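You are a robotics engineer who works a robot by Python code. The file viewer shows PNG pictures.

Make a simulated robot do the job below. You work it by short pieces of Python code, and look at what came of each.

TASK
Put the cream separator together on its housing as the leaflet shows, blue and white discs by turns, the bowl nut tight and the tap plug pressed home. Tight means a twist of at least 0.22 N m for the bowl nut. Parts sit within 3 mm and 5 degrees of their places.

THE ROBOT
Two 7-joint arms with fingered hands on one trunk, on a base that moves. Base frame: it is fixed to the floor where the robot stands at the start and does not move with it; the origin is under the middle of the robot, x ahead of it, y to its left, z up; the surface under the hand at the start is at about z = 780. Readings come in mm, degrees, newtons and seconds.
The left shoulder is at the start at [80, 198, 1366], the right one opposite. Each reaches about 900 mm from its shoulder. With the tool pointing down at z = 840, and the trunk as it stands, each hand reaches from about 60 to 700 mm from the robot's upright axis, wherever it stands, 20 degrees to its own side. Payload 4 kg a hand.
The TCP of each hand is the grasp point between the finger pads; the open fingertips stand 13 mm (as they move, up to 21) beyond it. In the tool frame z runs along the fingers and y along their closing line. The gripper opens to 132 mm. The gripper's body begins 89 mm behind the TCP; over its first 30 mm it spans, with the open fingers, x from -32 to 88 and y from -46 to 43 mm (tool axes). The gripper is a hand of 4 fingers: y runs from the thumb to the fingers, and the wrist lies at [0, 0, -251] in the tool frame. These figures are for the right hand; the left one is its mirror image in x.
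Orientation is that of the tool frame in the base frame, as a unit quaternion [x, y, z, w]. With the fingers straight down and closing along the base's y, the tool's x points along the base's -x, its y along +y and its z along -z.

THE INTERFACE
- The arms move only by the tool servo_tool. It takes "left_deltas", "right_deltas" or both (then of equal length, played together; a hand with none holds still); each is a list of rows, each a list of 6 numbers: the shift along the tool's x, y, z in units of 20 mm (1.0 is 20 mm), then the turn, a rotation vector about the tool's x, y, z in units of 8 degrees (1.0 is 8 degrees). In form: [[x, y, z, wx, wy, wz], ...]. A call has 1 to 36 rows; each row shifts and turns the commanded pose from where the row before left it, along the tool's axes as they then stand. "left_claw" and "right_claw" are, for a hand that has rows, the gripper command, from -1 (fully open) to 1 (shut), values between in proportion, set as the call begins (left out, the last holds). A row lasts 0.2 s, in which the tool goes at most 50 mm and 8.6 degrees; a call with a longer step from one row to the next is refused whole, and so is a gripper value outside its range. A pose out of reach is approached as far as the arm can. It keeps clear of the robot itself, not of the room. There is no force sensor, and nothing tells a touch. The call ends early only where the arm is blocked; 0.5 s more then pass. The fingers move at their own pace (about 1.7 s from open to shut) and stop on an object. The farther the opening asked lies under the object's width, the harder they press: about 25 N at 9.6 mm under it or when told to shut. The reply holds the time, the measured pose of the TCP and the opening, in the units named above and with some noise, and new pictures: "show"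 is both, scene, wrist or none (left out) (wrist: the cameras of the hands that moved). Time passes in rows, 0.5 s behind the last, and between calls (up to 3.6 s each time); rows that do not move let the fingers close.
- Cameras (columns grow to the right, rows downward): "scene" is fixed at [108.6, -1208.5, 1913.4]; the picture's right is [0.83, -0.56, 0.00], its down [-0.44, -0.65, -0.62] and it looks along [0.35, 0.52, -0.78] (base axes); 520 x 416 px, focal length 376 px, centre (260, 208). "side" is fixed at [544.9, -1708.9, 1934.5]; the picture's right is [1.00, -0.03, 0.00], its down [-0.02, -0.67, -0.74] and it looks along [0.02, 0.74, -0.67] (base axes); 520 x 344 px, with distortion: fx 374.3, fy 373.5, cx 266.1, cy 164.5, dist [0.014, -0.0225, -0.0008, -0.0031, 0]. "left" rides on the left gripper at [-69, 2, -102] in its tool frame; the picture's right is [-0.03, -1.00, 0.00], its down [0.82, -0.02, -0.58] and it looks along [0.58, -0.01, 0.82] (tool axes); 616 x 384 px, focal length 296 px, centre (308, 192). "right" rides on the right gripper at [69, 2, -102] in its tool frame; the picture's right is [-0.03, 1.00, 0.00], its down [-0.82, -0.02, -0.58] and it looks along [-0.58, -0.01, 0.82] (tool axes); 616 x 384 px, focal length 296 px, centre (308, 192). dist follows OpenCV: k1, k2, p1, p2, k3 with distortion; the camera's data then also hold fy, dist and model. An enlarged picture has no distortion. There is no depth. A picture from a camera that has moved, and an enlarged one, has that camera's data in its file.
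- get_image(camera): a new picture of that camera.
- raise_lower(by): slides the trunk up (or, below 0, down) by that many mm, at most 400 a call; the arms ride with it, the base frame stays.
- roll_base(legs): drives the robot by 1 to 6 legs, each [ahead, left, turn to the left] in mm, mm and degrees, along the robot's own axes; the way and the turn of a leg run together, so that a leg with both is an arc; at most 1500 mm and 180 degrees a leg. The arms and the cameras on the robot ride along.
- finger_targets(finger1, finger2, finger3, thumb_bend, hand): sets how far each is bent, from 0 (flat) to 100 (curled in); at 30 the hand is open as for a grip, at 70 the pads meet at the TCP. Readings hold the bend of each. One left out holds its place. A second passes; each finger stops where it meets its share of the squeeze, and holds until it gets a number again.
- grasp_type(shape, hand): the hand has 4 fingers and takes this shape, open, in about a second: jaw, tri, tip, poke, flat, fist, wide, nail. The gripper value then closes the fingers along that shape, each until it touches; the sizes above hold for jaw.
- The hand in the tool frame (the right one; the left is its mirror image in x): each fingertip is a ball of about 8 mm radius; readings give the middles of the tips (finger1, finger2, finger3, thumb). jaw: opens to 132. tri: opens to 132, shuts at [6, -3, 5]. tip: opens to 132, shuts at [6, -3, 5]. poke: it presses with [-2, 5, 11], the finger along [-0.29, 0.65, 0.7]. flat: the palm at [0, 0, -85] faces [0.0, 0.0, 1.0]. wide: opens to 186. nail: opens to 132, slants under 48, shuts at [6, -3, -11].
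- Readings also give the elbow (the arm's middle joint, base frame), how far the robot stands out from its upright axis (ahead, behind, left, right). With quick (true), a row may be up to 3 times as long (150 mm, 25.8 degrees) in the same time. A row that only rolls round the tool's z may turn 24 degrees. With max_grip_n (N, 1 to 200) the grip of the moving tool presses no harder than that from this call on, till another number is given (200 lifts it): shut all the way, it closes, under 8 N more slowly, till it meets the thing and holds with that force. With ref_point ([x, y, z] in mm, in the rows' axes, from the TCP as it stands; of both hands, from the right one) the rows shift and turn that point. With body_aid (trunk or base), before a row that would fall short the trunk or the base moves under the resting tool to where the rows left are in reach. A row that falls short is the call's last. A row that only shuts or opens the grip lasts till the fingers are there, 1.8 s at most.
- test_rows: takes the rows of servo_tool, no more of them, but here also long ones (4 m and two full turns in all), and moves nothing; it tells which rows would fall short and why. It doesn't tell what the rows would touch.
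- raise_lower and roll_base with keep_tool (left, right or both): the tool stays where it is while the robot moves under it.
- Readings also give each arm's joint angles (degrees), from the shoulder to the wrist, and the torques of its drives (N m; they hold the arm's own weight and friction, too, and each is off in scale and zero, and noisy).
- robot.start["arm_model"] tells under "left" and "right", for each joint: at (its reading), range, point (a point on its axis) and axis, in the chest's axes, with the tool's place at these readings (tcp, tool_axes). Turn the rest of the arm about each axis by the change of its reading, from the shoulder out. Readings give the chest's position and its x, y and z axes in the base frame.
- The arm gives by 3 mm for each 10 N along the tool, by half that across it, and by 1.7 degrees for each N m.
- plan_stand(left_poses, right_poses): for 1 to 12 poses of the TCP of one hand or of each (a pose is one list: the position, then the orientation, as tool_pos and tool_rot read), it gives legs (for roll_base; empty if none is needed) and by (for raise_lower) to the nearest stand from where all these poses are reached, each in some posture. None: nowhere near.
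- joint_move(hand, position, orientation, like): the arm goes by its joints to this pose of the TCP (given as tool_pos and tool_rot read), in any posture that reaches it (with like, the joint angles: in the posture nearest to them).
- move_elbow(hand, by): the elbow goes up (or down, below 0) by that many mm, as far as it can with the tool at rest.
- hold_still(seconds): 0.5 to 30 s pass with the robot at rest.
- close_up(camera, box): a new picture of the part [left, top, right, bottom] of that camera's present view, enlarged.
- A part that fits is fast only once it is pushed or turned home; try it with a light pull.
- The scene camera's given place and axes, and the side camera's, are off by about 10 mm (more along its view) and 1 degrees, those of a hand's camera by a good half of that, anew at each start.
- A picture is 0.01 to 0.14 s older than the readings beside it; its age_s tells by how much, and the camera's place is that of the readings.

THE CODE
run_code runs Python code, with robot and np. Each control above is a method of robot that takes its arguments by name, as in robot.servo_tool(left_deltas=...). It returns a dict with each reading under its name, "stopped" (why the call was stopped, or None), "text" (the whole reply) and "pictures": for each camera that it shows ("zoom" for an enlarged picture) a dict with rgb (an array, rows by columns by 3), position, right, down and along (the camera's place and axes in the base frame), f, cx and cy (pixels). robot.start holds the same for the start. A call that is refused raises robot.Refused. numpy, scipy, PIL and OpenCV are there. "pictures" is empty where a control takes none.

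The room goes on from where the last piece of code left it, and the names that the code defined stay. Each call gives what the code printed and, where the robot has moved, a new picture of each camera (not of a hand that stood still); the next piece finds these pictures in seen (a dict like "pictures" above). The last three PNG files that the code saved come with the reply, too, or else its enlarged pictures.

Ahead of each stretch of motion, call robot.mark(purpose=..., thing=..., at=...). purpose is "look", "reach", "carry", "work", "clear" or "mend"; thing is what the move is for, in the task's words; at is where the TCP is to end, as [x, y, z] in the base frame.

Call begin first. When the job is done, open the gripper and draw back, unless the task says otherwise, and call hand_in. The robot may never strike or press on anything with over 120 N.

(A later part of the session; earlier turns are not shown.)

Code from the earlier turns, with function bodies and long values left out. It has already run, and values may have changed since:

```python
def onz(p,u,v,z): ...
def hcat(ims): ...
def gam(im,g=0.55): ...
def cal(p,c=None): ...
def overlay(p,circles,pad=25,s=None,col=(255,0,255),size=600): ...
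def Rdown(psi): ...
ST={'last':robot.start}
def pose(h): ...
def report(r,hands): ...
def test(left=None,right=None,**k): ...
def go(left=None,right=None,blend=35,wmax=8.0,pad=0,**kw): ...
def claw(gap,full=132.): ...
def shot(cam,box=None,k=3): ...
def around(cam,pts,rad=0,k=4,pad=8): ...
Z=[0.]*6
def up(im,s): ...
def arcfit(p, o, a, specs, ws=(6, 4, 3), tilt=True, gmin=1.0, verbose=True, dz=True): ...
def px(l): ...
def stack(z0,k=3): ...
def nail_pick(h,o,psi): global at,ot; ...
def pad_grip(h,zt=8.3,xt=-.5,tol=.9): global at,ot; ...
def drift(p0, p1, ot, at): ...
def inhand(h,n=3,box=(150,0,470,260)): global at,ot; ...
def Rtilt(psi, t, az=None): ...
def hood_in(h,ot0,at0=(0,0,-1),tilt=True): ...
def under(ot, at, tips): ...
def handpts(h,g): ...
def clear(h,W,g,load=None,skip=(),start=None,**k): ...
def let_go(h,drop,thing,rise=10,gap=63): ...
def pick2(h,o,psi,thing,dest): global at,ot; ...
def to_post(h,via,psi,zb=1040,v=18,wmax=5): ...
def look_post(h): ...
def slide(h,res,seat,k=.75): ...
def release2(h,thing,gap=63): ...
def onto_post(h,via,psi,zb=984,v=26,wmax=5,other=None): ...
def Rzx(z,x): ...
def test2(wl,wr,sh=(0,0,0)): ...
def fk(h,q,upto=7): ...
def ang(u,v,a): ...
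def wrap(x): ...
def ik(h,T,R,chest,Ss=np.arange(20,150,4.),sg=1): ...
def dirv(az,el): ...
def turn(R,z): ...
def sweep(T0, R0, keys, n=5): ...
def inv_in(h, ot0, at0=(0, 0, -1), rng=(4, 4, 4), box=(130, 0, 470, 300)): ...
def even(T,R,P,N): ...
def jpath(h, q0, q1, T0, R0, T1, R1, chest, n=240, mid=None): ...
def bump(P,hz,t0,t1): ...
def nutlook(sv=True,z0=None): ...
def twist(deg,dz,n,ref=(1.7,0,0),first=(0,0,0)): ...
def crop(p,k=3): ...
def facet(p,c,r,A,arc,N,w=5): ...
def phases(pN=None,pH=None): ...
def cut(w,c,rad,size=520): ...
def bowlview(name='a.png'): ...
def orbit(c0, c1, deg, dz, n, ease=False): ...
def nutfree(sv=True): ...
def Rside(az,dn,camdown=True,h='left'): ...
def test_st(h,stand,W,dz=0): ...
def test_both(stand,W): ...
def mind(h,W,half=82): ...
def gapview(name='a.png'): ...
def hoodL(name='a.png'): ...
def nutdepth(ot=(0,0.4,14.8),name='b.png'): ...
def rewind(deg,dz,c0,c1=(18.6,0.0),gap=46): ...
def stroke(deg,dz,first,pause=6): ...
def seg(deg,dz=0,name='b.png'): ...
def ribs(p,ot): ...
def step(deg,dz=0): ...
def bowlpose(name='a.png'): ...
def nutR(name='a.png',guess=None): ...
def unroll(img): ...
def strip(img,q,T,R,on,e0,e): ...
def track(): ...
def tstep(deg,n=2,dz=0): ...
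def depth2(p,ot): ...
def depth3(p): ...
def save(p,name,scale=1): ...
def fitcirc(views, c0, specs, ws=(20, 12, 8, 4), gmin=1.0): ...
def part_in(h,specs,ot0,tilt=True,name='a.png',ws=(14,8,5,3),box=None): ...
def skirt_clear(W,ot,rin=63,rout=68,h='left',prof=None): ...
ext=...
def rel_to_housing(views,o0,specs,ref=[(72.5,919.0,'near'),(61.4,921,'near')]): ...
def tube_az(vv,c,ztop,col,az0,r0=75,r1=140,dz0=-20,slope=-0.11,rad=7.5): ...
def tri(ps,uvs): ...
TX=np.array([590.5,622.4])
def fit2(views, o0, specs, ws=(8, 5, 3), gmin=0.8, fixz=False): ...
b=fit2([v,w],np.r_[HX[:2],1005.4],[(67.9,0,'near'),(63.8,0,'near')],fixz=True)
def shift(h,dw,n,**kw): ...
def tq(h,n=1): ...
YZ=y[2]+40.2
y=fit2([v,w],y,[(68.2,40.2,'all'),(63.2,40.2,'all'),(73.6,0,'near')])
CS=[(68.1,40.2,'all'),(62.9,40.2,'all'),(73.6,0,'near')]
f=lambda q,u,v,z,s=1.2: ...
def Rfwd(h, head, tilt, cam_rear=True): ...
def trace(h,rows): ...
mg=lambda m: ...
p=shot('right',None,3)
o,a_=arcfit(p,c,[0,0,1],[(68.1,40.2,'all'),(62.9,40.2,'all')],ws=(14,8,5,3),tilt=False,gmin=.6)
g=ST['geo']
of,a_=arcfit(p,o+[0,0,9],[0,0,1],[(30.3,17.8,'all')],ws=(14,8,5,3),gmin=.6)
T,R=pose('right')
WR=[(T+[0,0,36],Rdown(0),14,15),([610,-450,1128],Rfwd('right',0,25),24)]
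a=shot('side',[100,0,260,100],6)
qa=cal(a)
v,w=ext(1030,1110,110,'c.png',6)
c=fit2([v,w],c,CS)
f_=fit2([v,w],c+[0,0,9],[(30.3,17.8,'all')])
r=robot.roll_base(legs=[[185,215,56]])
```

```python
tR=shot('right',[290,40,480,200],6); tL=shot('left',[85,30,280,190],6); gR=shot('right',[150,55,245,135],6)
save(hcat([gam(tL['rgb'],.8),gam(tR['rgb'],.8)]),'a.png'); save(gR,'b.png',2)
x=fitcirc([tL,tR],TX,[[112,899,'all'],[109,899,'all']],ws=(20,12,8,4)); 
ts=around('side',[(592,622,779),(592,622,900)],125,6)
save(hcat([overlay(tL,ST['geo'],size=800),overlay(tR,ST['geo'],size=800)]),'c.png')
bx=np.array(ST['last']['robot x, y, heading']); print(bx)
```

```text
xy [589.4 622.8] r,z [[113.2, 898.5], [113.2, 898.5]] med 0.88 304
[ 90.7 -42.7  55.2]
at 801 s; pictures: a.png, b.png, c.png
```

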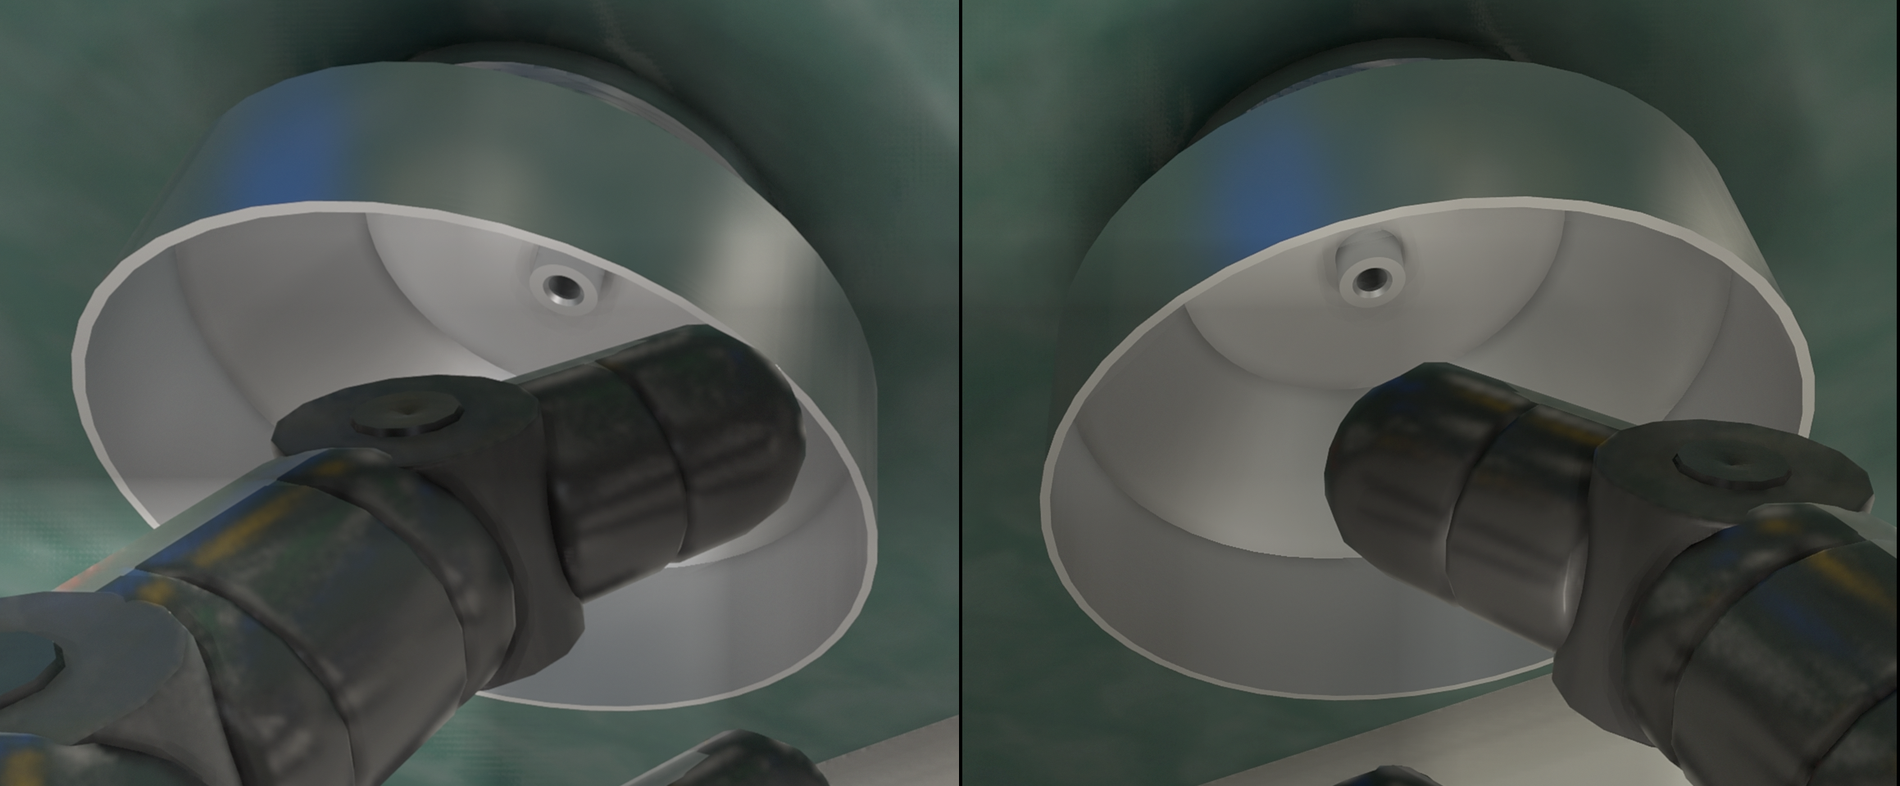

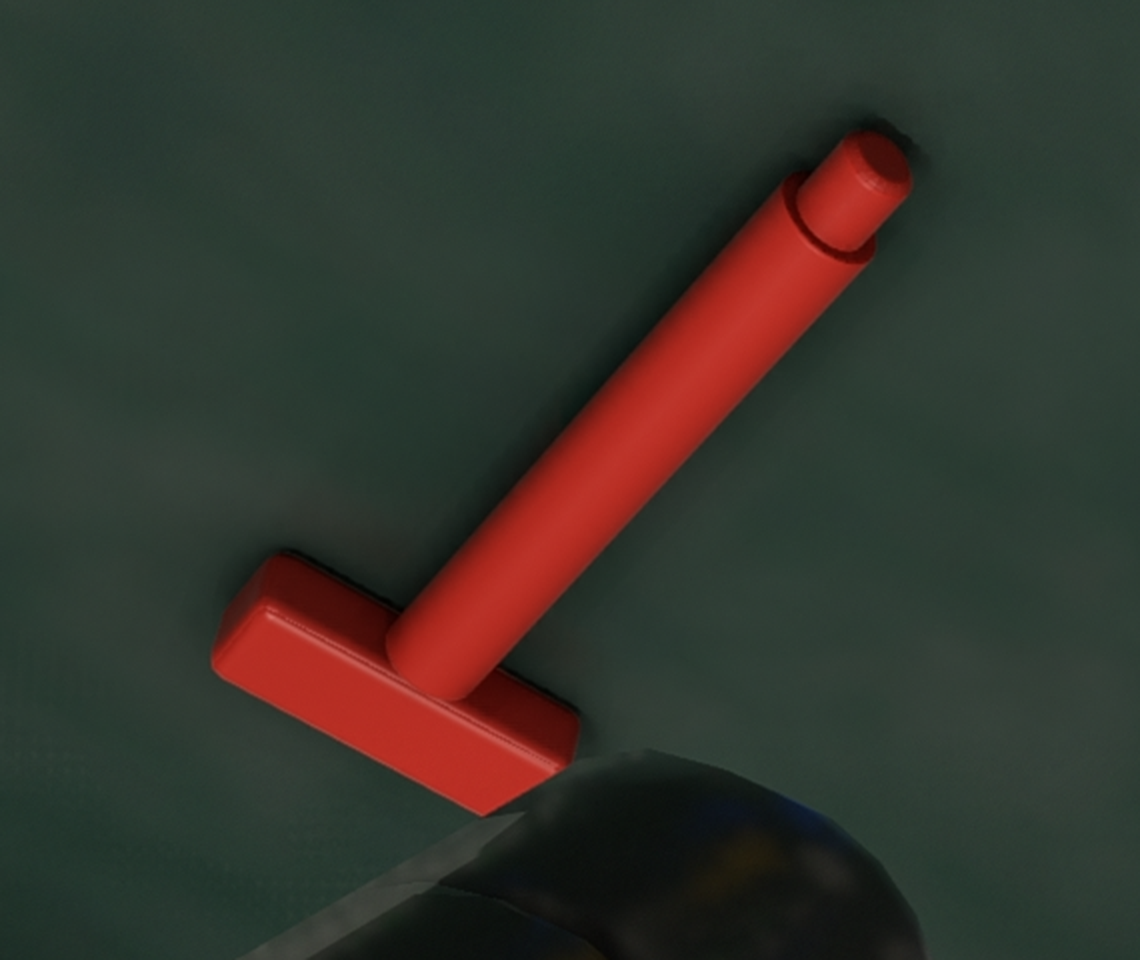

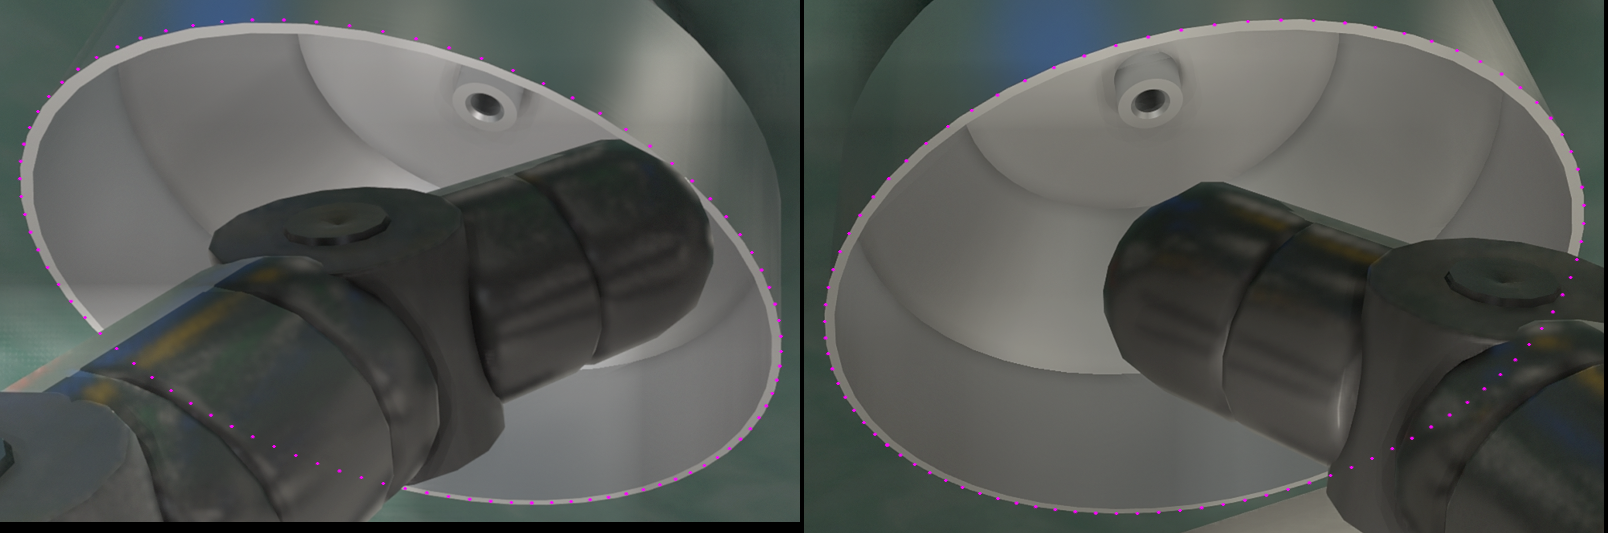

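```python
TX=np.array([589.8,622.6])
print('boss',tri([cal(tL),cal(tR)],[(563/1900*(tL['rgb'].shape[1]+tR['rgb'].shape[1]+4),290/1900*(tL['rgb'].shape[1]+tR['rgb'].shape[1]+4)),(1372/1900*(tL['rgb'].shape[1]+tR['rgb'].shape[1]+4)-tL['rgb'].shape[1]-4,281/1900*(tL['rgb'].shape[1]+tR['rgb'].shape[1]+4))]))
r=robot.roll_base(legs=[[87,-41.6,0.8]]); report(r,['left','right']); print(r['robot x, y, heading'])
r=robot.raise_lower(by=-165); report(r,['left','right']); print(r['left_elbow'],r['right_elbow'])
tR=shot('right',None,3); tL=shot('left',None,3)
save(hcat([gam(tL['rgb'],.8),gam(tR['rgb'],.8)]),'a.png')
```

```text
boss [590.12 622.6  801.35]
left t 803.3 pos [ 376.57  570.34 1124.83] yaw/tx/ty [-123.75, 13.4, 20.45] read [376.7, 570.3, 1124.1] gap 49.9 q [-7, -16, 77, 62, 136, 121, 55] cz 1432.6
right t 803.3 pos [ 618.57  409.31 1126.25] yaw/tx/ty [56.2, 13.17, 20.5] read [618.2, 409.4, 1127.3] gap 49.8 q [-8, -8, 62, 74, 130, 130, 50] cz 1432.6
[173.2, 0.3, 56.1]
left t 805.9 pos [373.26 568.89 960.82] yaw/tx/ty [-123.72, 13.6, 20.44] read [373.8, 567.8, 960.2] gap 49.9 q [-7, -16, 76, 63, 136, 121, 55] cz 1270.3
right t 805.9 pos [615.46 407.68 963.4 ] yaw/tx/ty [56.36, 13.51, 20.55] read [615.2, 407.7, 964.3] gap 49.8 q [-8, -8, 61, 75, 130, 130, 50] cz 1270.3
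[134.0, 268.2, 1057.4] [440.8, 79.7, 1033.1]
at 806 s; pictures: scene, right, left, side, a.png
```

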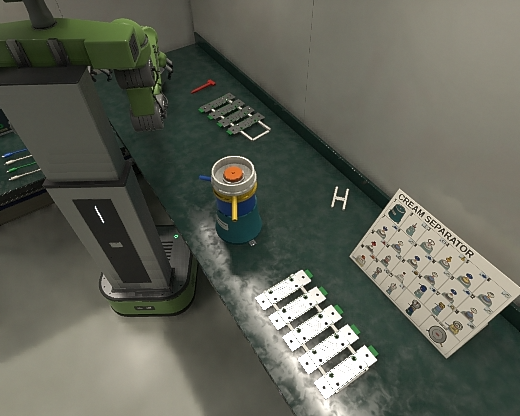

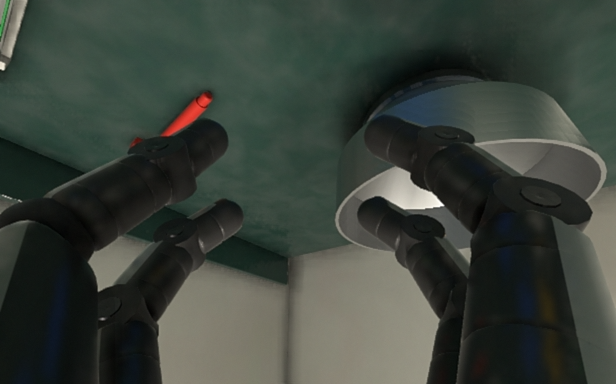

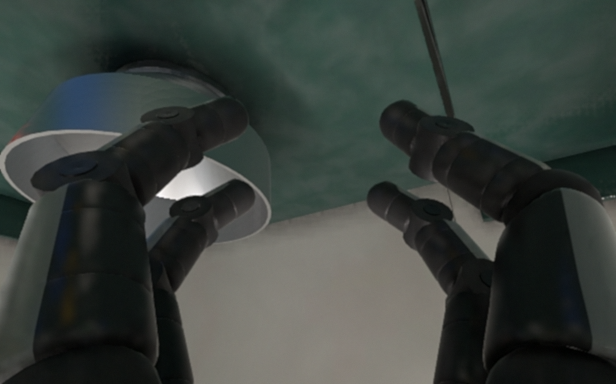

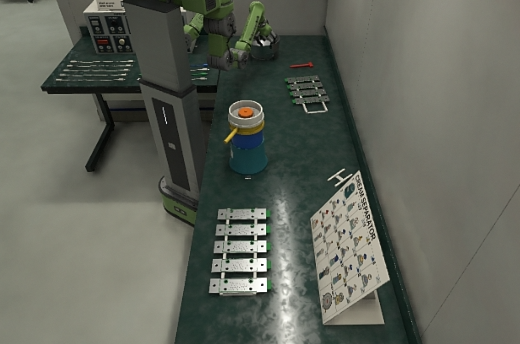

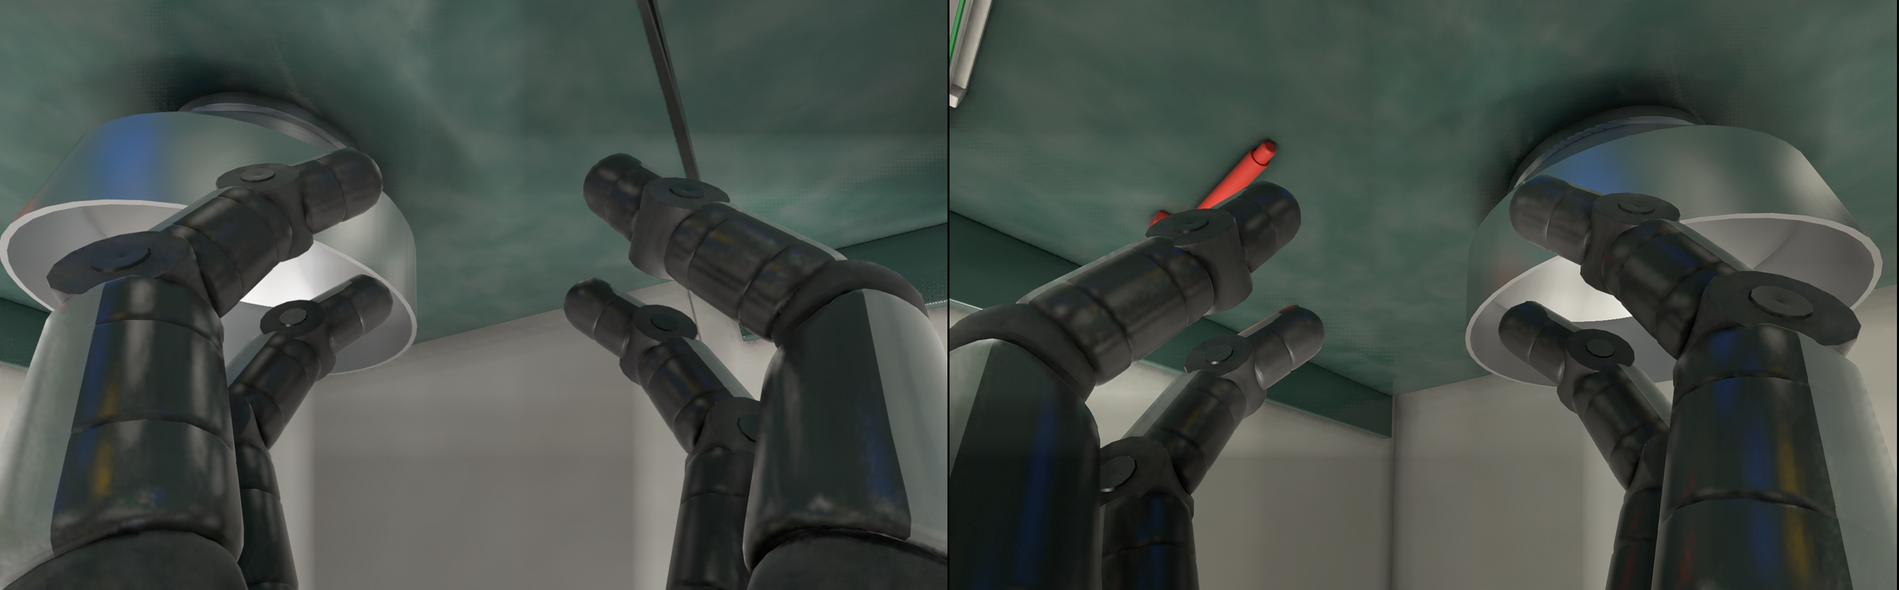

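```python
HDG=56.1; fw=np.array([np.cos(np.radians(HDG)),np.sin(np.radians(HDG)),0]); nl=np.array([-fw[1],fw[0],0])
RL_,RR_=Rfwd('left',HDG,25),Rfwd('right',HDG,25)
mid=np.r_[TX,875.]
GL=mid+nl*108.1-RL_[:,2]*5; GR=mid-nl*108.1-RR_[:,2]*5
WL=[(GL+[0,0,62]-fw*12,RL_,26,30),(GL,RL_,12)]; WR=[(GR+[0,0,62]-fw*12,RR_,26,30),(GR,RR_,12)]
robot.mark(purpose='reach',thing='tank',at=GL.tolist())
if test(left=WL,right=WR): r=go(left=WL,right=WR,left_claw=claw(40,186),right_claw=claw(40),max_grip_n=22)
TS=[(112.5,119.2,'all'),(109.5,119.2,'all')]
tR=shot('right',None,3); tL=shot('left',None,3); ims=[]
for h,p in (('left',tL),('right',tR)):
    o,a_=arcfit(p,np.r_[TX,779.8],[0,0,1],TS,ws=(12,8,5,3),tilt=False,gmin=.6); T,R=p['tool']; d=o+[0,0,95.2]-(T+R[:,2]*5)
    print(h,'fwd',round(d@fw,1),'lat',round(d@nl,1),'z',round(d[2],1)); ims.append(overlay(p,ST['geo'],pad=300,size=940))
save(hcat(ims),'a.png')
save(gam(around('side',[(590,622,779),(590,622,960)],150,6)['rgb'],.7),'b.png',2)
```

```text
12 rows: every row is in reach
left t 809.3 pos [499.88 681.17 882.8 ] yaw/tx/ty [-123.73, 13.67, 20.44] read [499.5, 681.0, 882.6] gap 38.5 q [-9, 31, 35, 34, 149, 90, 73] cz 1270.2
right t 809.3 pos [678.99 562.94 881.92] yaw/tx/ty [56.24, 13.41, 20.63] read [678.4, 561.6, 882.5] gap 38.6 q [-9, 34, 25, 44, 148, 94, 71] cz 1270.2
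  origin [589.34 622.21 781.43] lean [0. 0.] n 52 med 0.24
left fwd -1.2 lat -107.1 z -1.6
  origin [589.05 621.74 781.82] lean [0. 0.] n 58 med 0.28
right fwd -3.5 lat 107.4 z -0.4
at 809 s; pictures: scene, right, left, side, a.png, b.png
```

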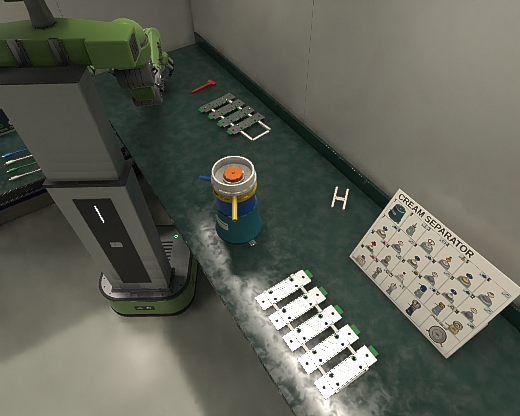

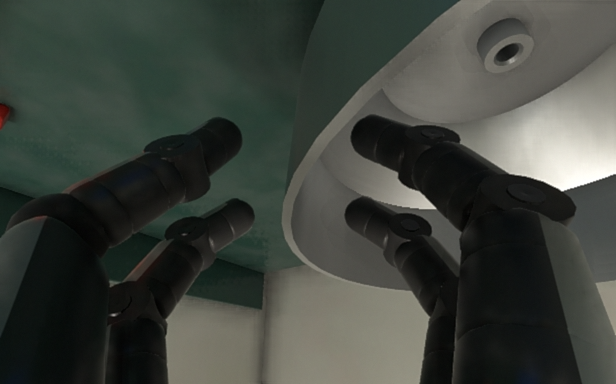

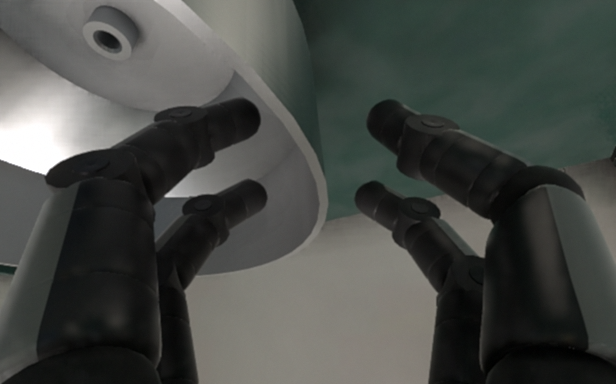

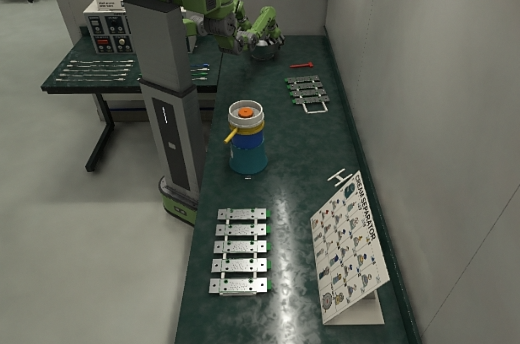

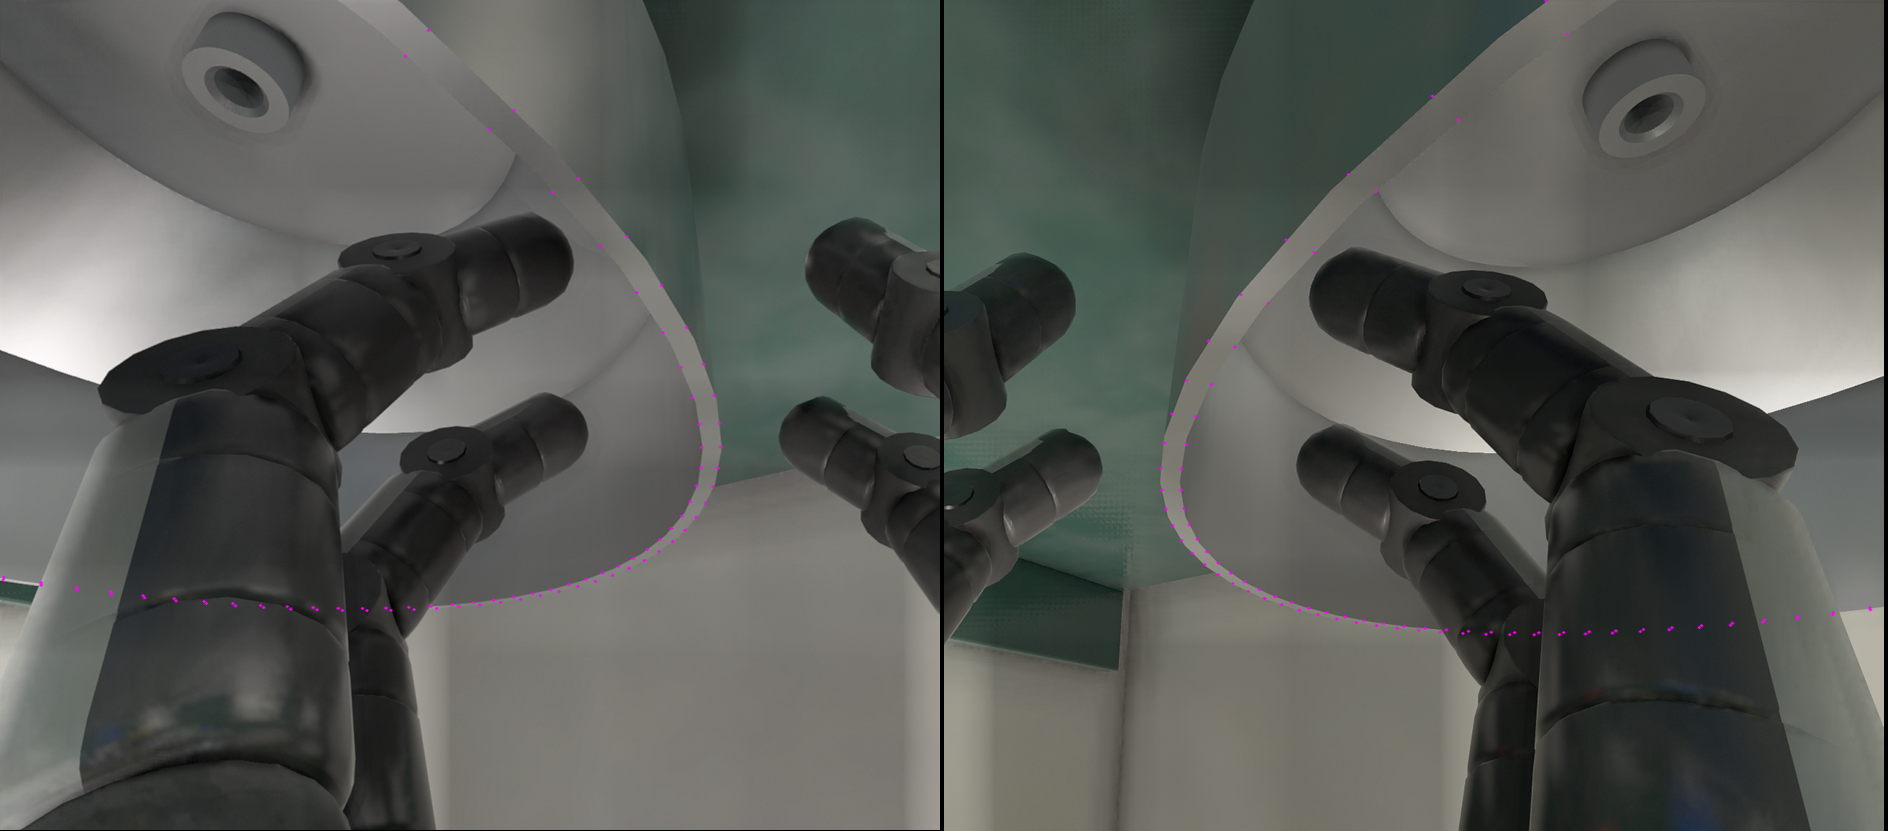

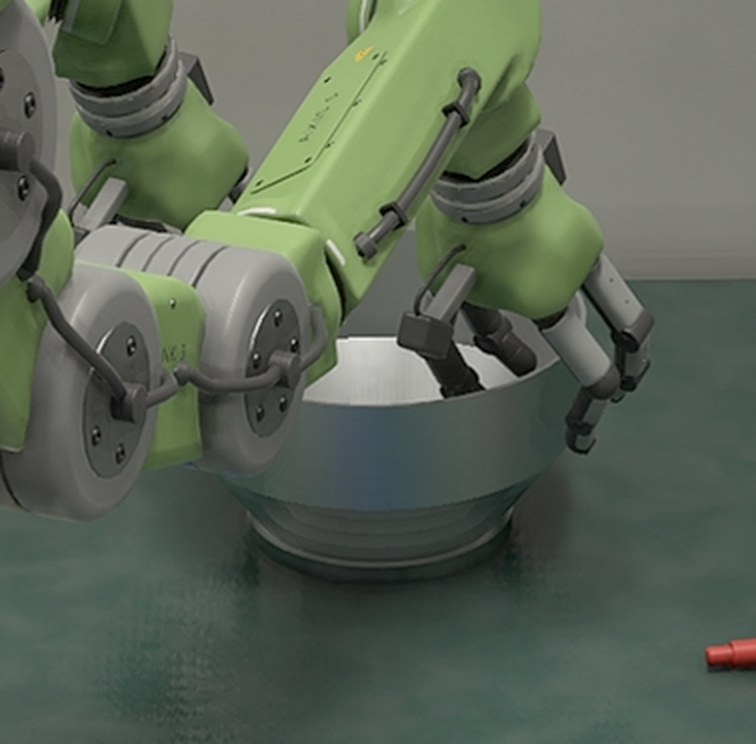

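```python
dL=nl*0.8-fw*1.2+[0,0,-2.5]; dR=-nl*0.6-fw*3.0+[0,0,-1.5]
row=lambda h,d: np.r_[pose(h)[1].T@np.array(d,float)/20,0,0,0].tolist()
r=robot.servo_tool(left_deltas=[row('left',dL)]+[Z]*4,right_deltas=[row('right',dR)]+[Z]*4,left_claw=1,right_claw=1); report(r,['left','right'])
print(r['left_fingertips'],r['right_fingertips']); TQ0=(tq('left'),tq('right')); print(TQ0)
BOSS=[(12.3,21.5,'all'),(7.3,21.5,'all')]
def tank_seen(o0,name='a.png',tilt=False):
    ims=[]; out={}
    for h in ('left','right'):
        p=shot(h,None,3); o,a_=arcfit(p,o0,[0,0,1],TS+BOSS,ws=(14,8,5,3),tilt=tilt,gmin=.6,verbose=False); T,R=p['tool']
        print(h,'origin',o,'lean',np.degrees(np.arcsin(a_[:2])).round(2),'in tool',R.T@(o-T),'n',ST['n'],round(ST['med'],2)); ims.append(overlay(p,ST['geo'],pad=300,size=940)); out[h]=(o,R.T@(o-T),p)
    if name: save(hcat(ims),name)
    return out
TK=tank_seen(np.r_[589.3,622.,781.])
```

```text
left t 810.8 pos [499.46 680.69 880.97] yaw/tx/ty [-123.69, 13.56, 20.49] read [499.5, 680.9, 880.0] gap 0.0 q [-9, 31, 35, 35, 150, 90, 73] cz 1270.2
right t 810.8 pos [677.74 558.4  880.55] yaw/tx/ty [56.34, 13.44, 20.63] read [676.9, 558.8, 880.6] gap 0.0 q [-9, 33, 26, 45, 148, 95, 70] cz 1270.2
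[[-17.9, 9.9, 6.9], [17.5, 9.2, 5.8], [18.2, -8.9, 6.2], [-19.1, -7.5, 6.0]] [[18.2, 10.2, 6.5], [-17.9, 9.2, 5.5], [-17.8, -8.9, 5.6], [19.4, -6.1, 5.7]]
(array([ 0.83, 13.3 ,  9.69,  9.99, -0.24, -0.26,  0.07]), array([-0.9 , 18.45, 13.85,  7.58,  0.11, -0.12,  0.13]))
left origin [588.12 620.61 781.97] lean [0.56 0.08] in tool [-42.45 107.01  89.54] n 102 0.7
right origin [590.05 623.42 780.93] lean [0.83 0.01] in tool [ 37.05 108.86  92.84] n 94 0.82
at 811 s; pictures: scene, right, left, side, a.png
```

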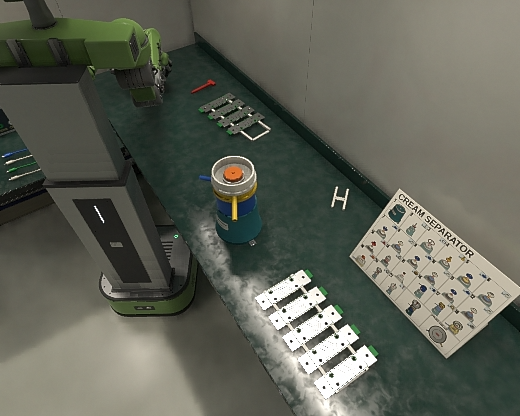

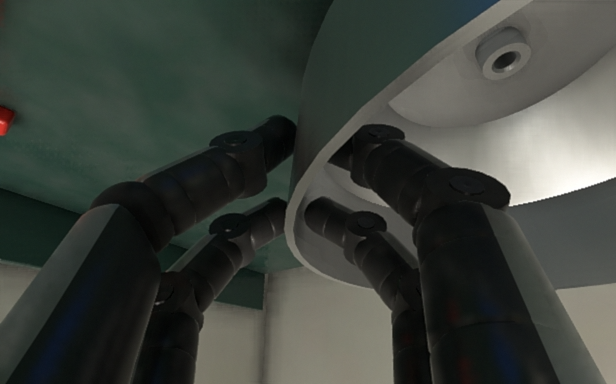

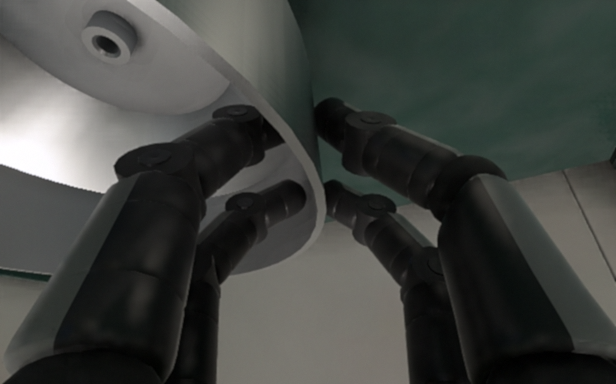

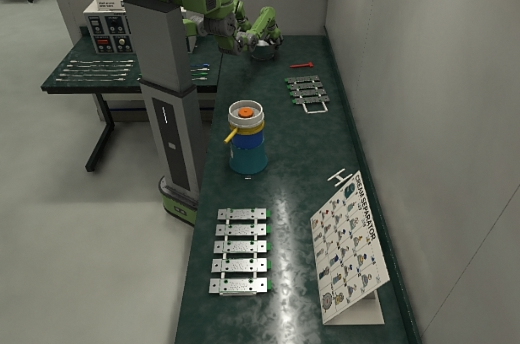

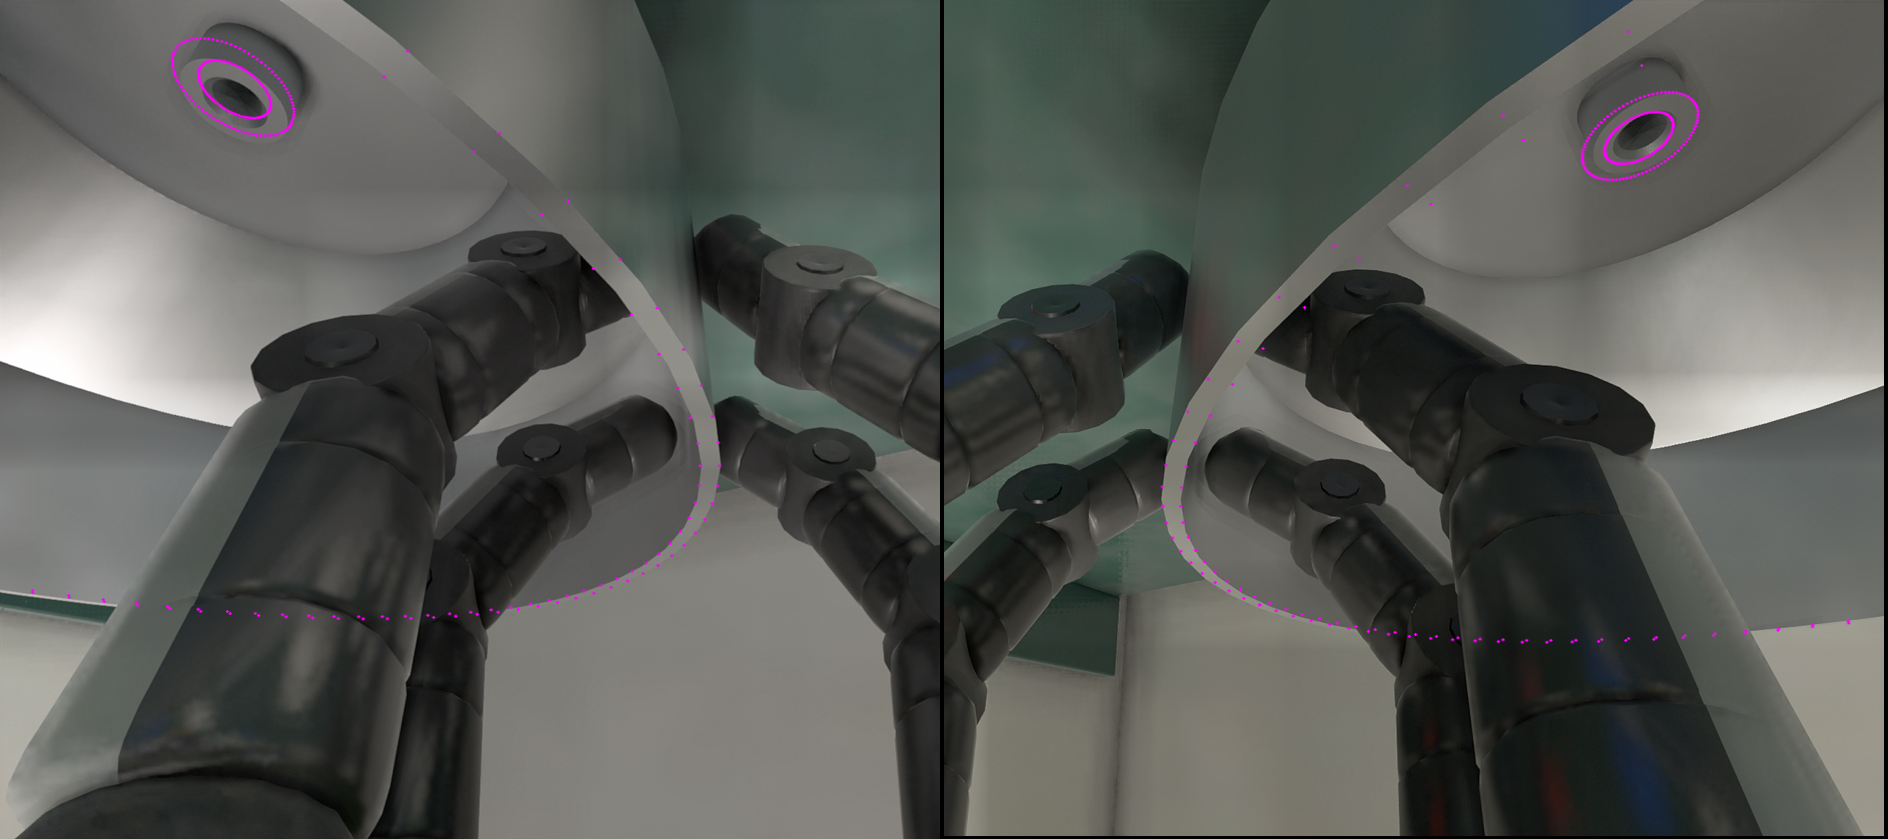

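```python
robot.mark(purpose='carry',thing='tank',at=[497.,-333.,1180.])
r=robot.raise_lower(by=160); report(r,['left','right']); print(tq('left')-TQ0[0],tq('right')-TQ0[1]); print(r['left_fingertips'],r['right_fingertips'])
tR=shot('right',None,3); tL=shot('left',None,3)
for h,p in (('left',tL),('right',tR)):
    T,R=p['tool']; o,a_=arcfit(p,T+R@TK[h][1],[0,0,1],TS,ws=(12,8,5,3),tilt=False,gmin=.6); print(R.T@(o-T))
save(hcat([gam(np.hstack([up(TK['left'][2]['rgb'],1)[::2,::2],tL['rgb'][::2,::2]]),.8)]),'a.png')
save(hcat([gam(np.hstack([up(TK['right'][2]['rgb'],1)[::2,::2],tR['rgb'][::2,::2]]),.8)]),'b.png')
```

```text
left t 813.2 pos [ 499.11  681.66 1037.5 ] yaw/tx/ty [-123.75, 13.53, 20.34] read [499.2, 681.8, 1038.0] gap 0.0 q [-9, 30, 38, 33, 150, 90, 73] cz 1426.5
right t 813.2 pos [ 677.02  558.65 1038.23] yaw/tx/ty [55.96, 13.41, 20.32] read [676.7, 561.1, 1039.8] gap 0.0 q [-9, 32, 27, 45, 147, 95, 70] cz 1426.5
[-0.5   2.19  2.89  2.34 -0.04 -0.21  0.04] [ 0.39  2.53  2.69  2.27 -0.12 -0.35 -0.01]
[[-18.1, 6.6, 4.3], [17.9, 7.6, 3.7], [17.9, -5.5, 4.4], [-19.1, -5.2, 4.9]] [[17.7, 8.2, 4.9], [-17.3, 6.5, 5.1], [-17.6, -5.7, 3.2], [18.9, -4.8, 5.3]]
  origin [586.86 618.71 941.22] lean [ 0.   -0.01] n 51 med 0.6
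[-43.61 107.81  86.07]
  origin [588.87 622.17 940.23] lean [ 0. -0.] n 42 med 0.43
[ 37.95 108.4   90.66]
at 813 s; pictures: scene, right, left, side, a.png, b.png
```

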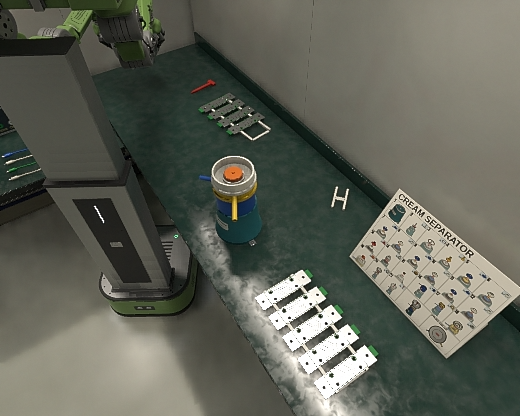

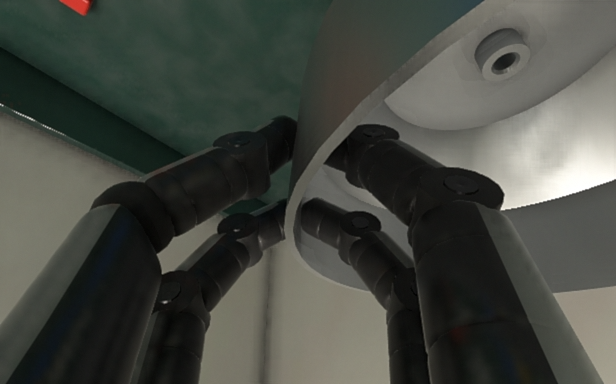

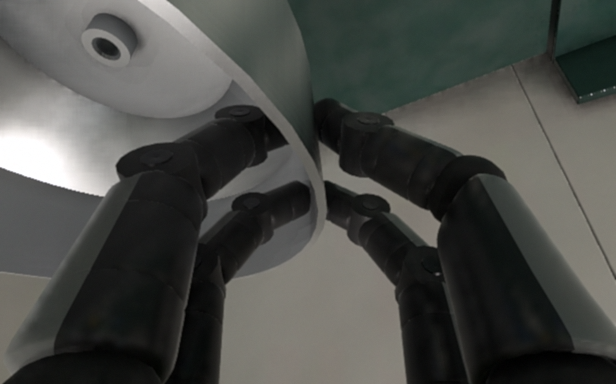

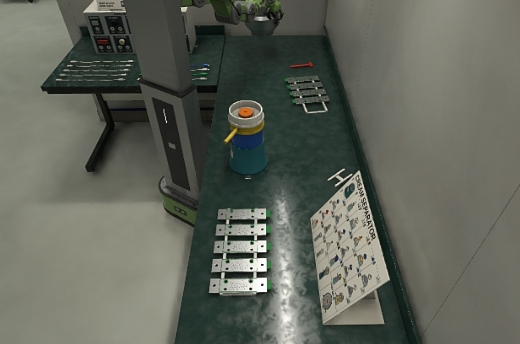

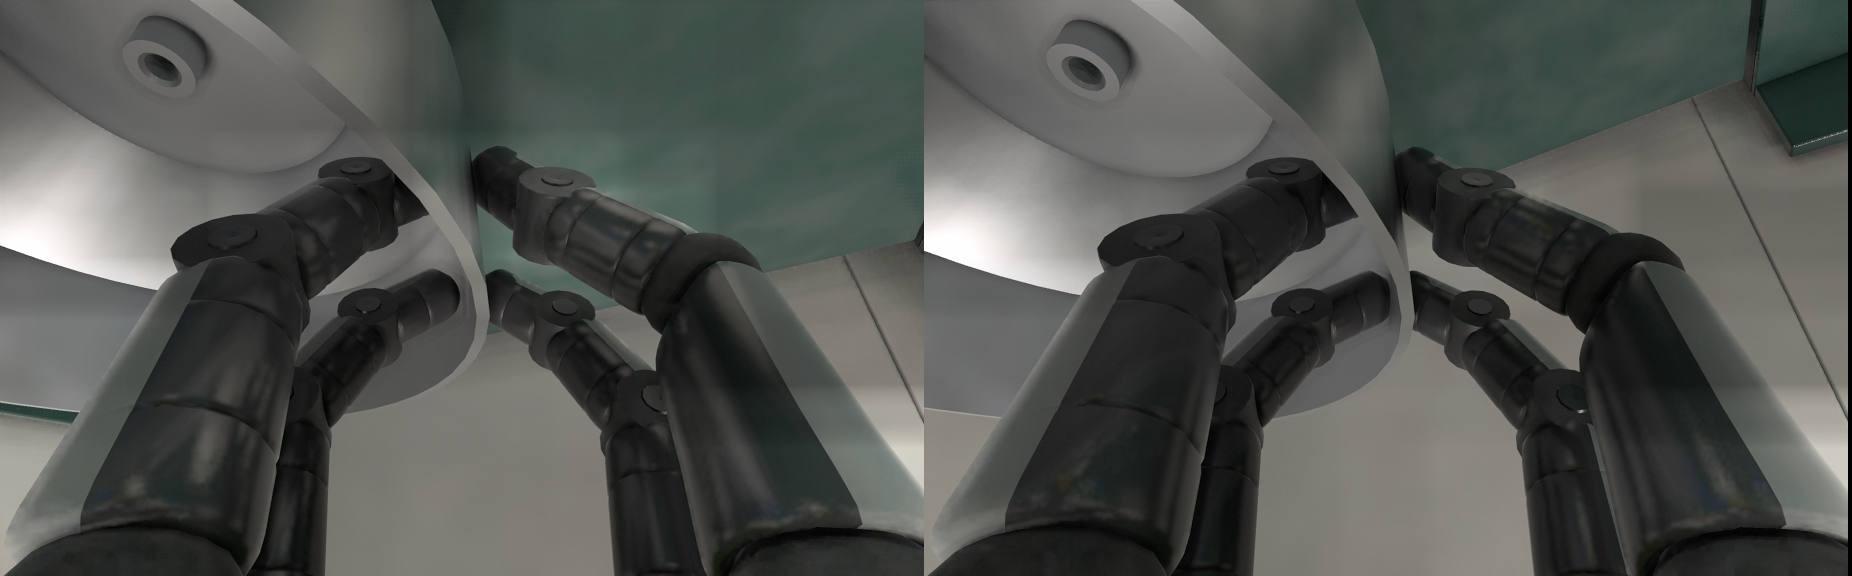

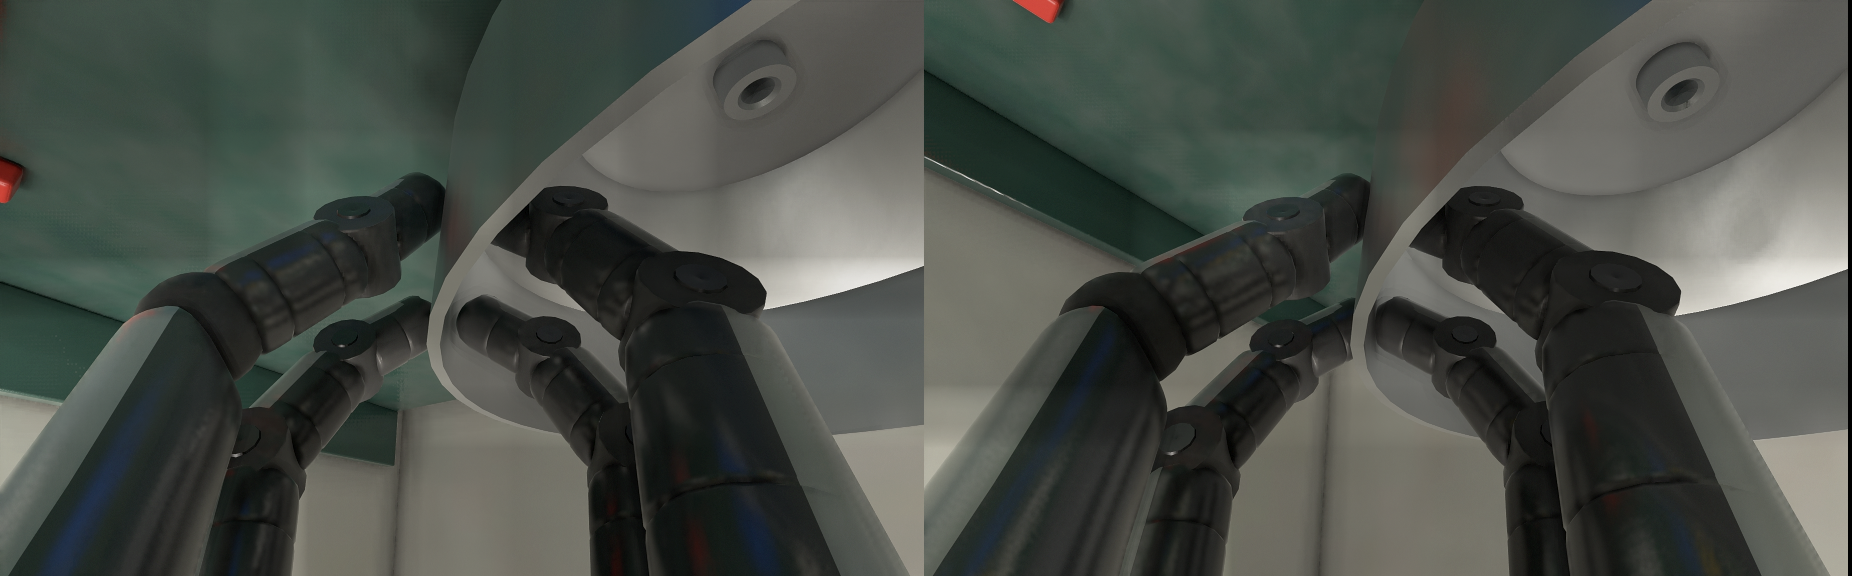

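```python
def leg_to(st):
    b0=np.array(ST['last']['robot x, y, heading']); h0=np.radians(b0[2]); d=np.array(st[:2])-b0[:2]
    d=np.array([[np.cos(h0),np.sin(h0)],[-np.sin(h0),np.cos(h0)]])@d; th=np.radians(st[2]-b0[2])
    V=lambda t: np.eye(2) if abs(t)<1e-6 else np.array([[np.sin(t),-(1-np.cos(t))],[1-np.cos(t),np.sin(t)]])/t
    v_=np.linalg.solve(V(th),d); Rw=lambda a: np.array([[np.cos(a),-np.sin(a)],[np.sin(a),np.cos(a)]])
    path=[(b0[:2]+Rw(h0)@(V(th*s)@v_*s),h0+th*s) for s in np.linspace(0,1,21)]
    col=np.array([[-60,140],[-60,-140],[-185,140],[-185,-140]]); cc=np.array([[110,110],[110,-110],[-110,110],[-110,-110]])
    cx=max((p_+(Rw(a)@col.T).T)[:,0].max() for p_,a in path); cy=max((p_+(Rw(a)@col.T).T)[:,1].max() for p_,a in path)
    def dist(p_,a,q_): u=np.abs(Rw(-a)@(q_-p_))-110; return np.linalg.norm(np.maximum(u,0))-120
    ft=min(dist(p_,a,np.array(q_)) for p_,a in path for q_ in ([265,290],[302,290]))
    print('column max x %.0f (bench 300) max y %.0f (bench 250); foot clearance %.0f'%(cx,cy,ft))
    return [float(v_[0]),float(v_[1]),float(np.degrees(th))],path
def both(d,speed=20,**kw):
    (a,Ra),(b2,Rb)=pose('left'),pose('right'); d=np.array(d,float)
    return dict(left=[(a+d,Ra,speed)],right=[(b2+d,Rb,speed)])
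Wb=both(-fw*62+[0,0,165],18)
if test(**Wb): r=go(**Wb)
print(tq('left'),tq('right'))
TM=(pose('left')[0]+pose('right')[0])/2; b0=np.array(r['robot x, y, heading']); print(TM,np.linalg.norm(pose('left')[0]-pose('right')[0]))
ahead=(TM[:2]-b0[:2])@fw[:2]+2.1; lat=(TM[:2]-b0[:2])@nl[:2]; print(ahead,lat)
H2=-30; f2=np.array([np.cos(np.radians(H2)),np.sin(np.radians(H2)),0]); n2=np.array([-f2[1],f2[0],0])
st=np.r_[c[:2]-f2[:2]*ahead-n2[:2]*lat,H2]; leg,path=leg_to(st); print(st,leg)
print([np.round(p_+ahead*np.array([np.cos(a),np.sin(a)])).tolist() for p_,a in path[::3]])
tR=shot('right',None,1); tL=shot('left',None,1); save(hcat([tL['rgb'],tR['rgb']]),'a.png')
```

```text
11 rows: every row is in reach
left t 815.8 pos [ 462.76  628.16 1204.53] yaw/tx/ty [-123.76, 13.63, 20.36] read [462.6, 628.9, 1204.2] gap 0.0 q [-10, 19, 67, 39, 132, 124, 55] cz 1425.7
right t 815.8 pos [ 641.3   506.81 1205.01] yaw/tx/ty [56.04, 13.42, 20.56] read [641.1, 505.5, 1207.5] gap 0.0 q [-10, 22, 55, 52, 127, 132, 50] cz 1425.7
[ 2.22 13.89 11.4  10.73 -0.99 -0.91  0.24] [ 0.84 18.9  15.04  8.2  -0.48 -0.76  0.13]
[ 552.03  567.48 1204.77] 215.86669065921745
684.633639659162 1.74531038578028
column max x 256 (bench 300) max y 113 (bench 250); foot clearance 62
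[ -96.68 -101.02  -30.  ] [-314.06067067950465, -41.33803517782222, -86.1]
[[555.0, 568.0], [646.0, 429.0], [704.0, 272.0], [726.0, 107.0], [710.0, -60.0], [658.0, -218.0], [571.0, -361.0]]
at 816 s; pictures: scene, right, left, side, a.png
```

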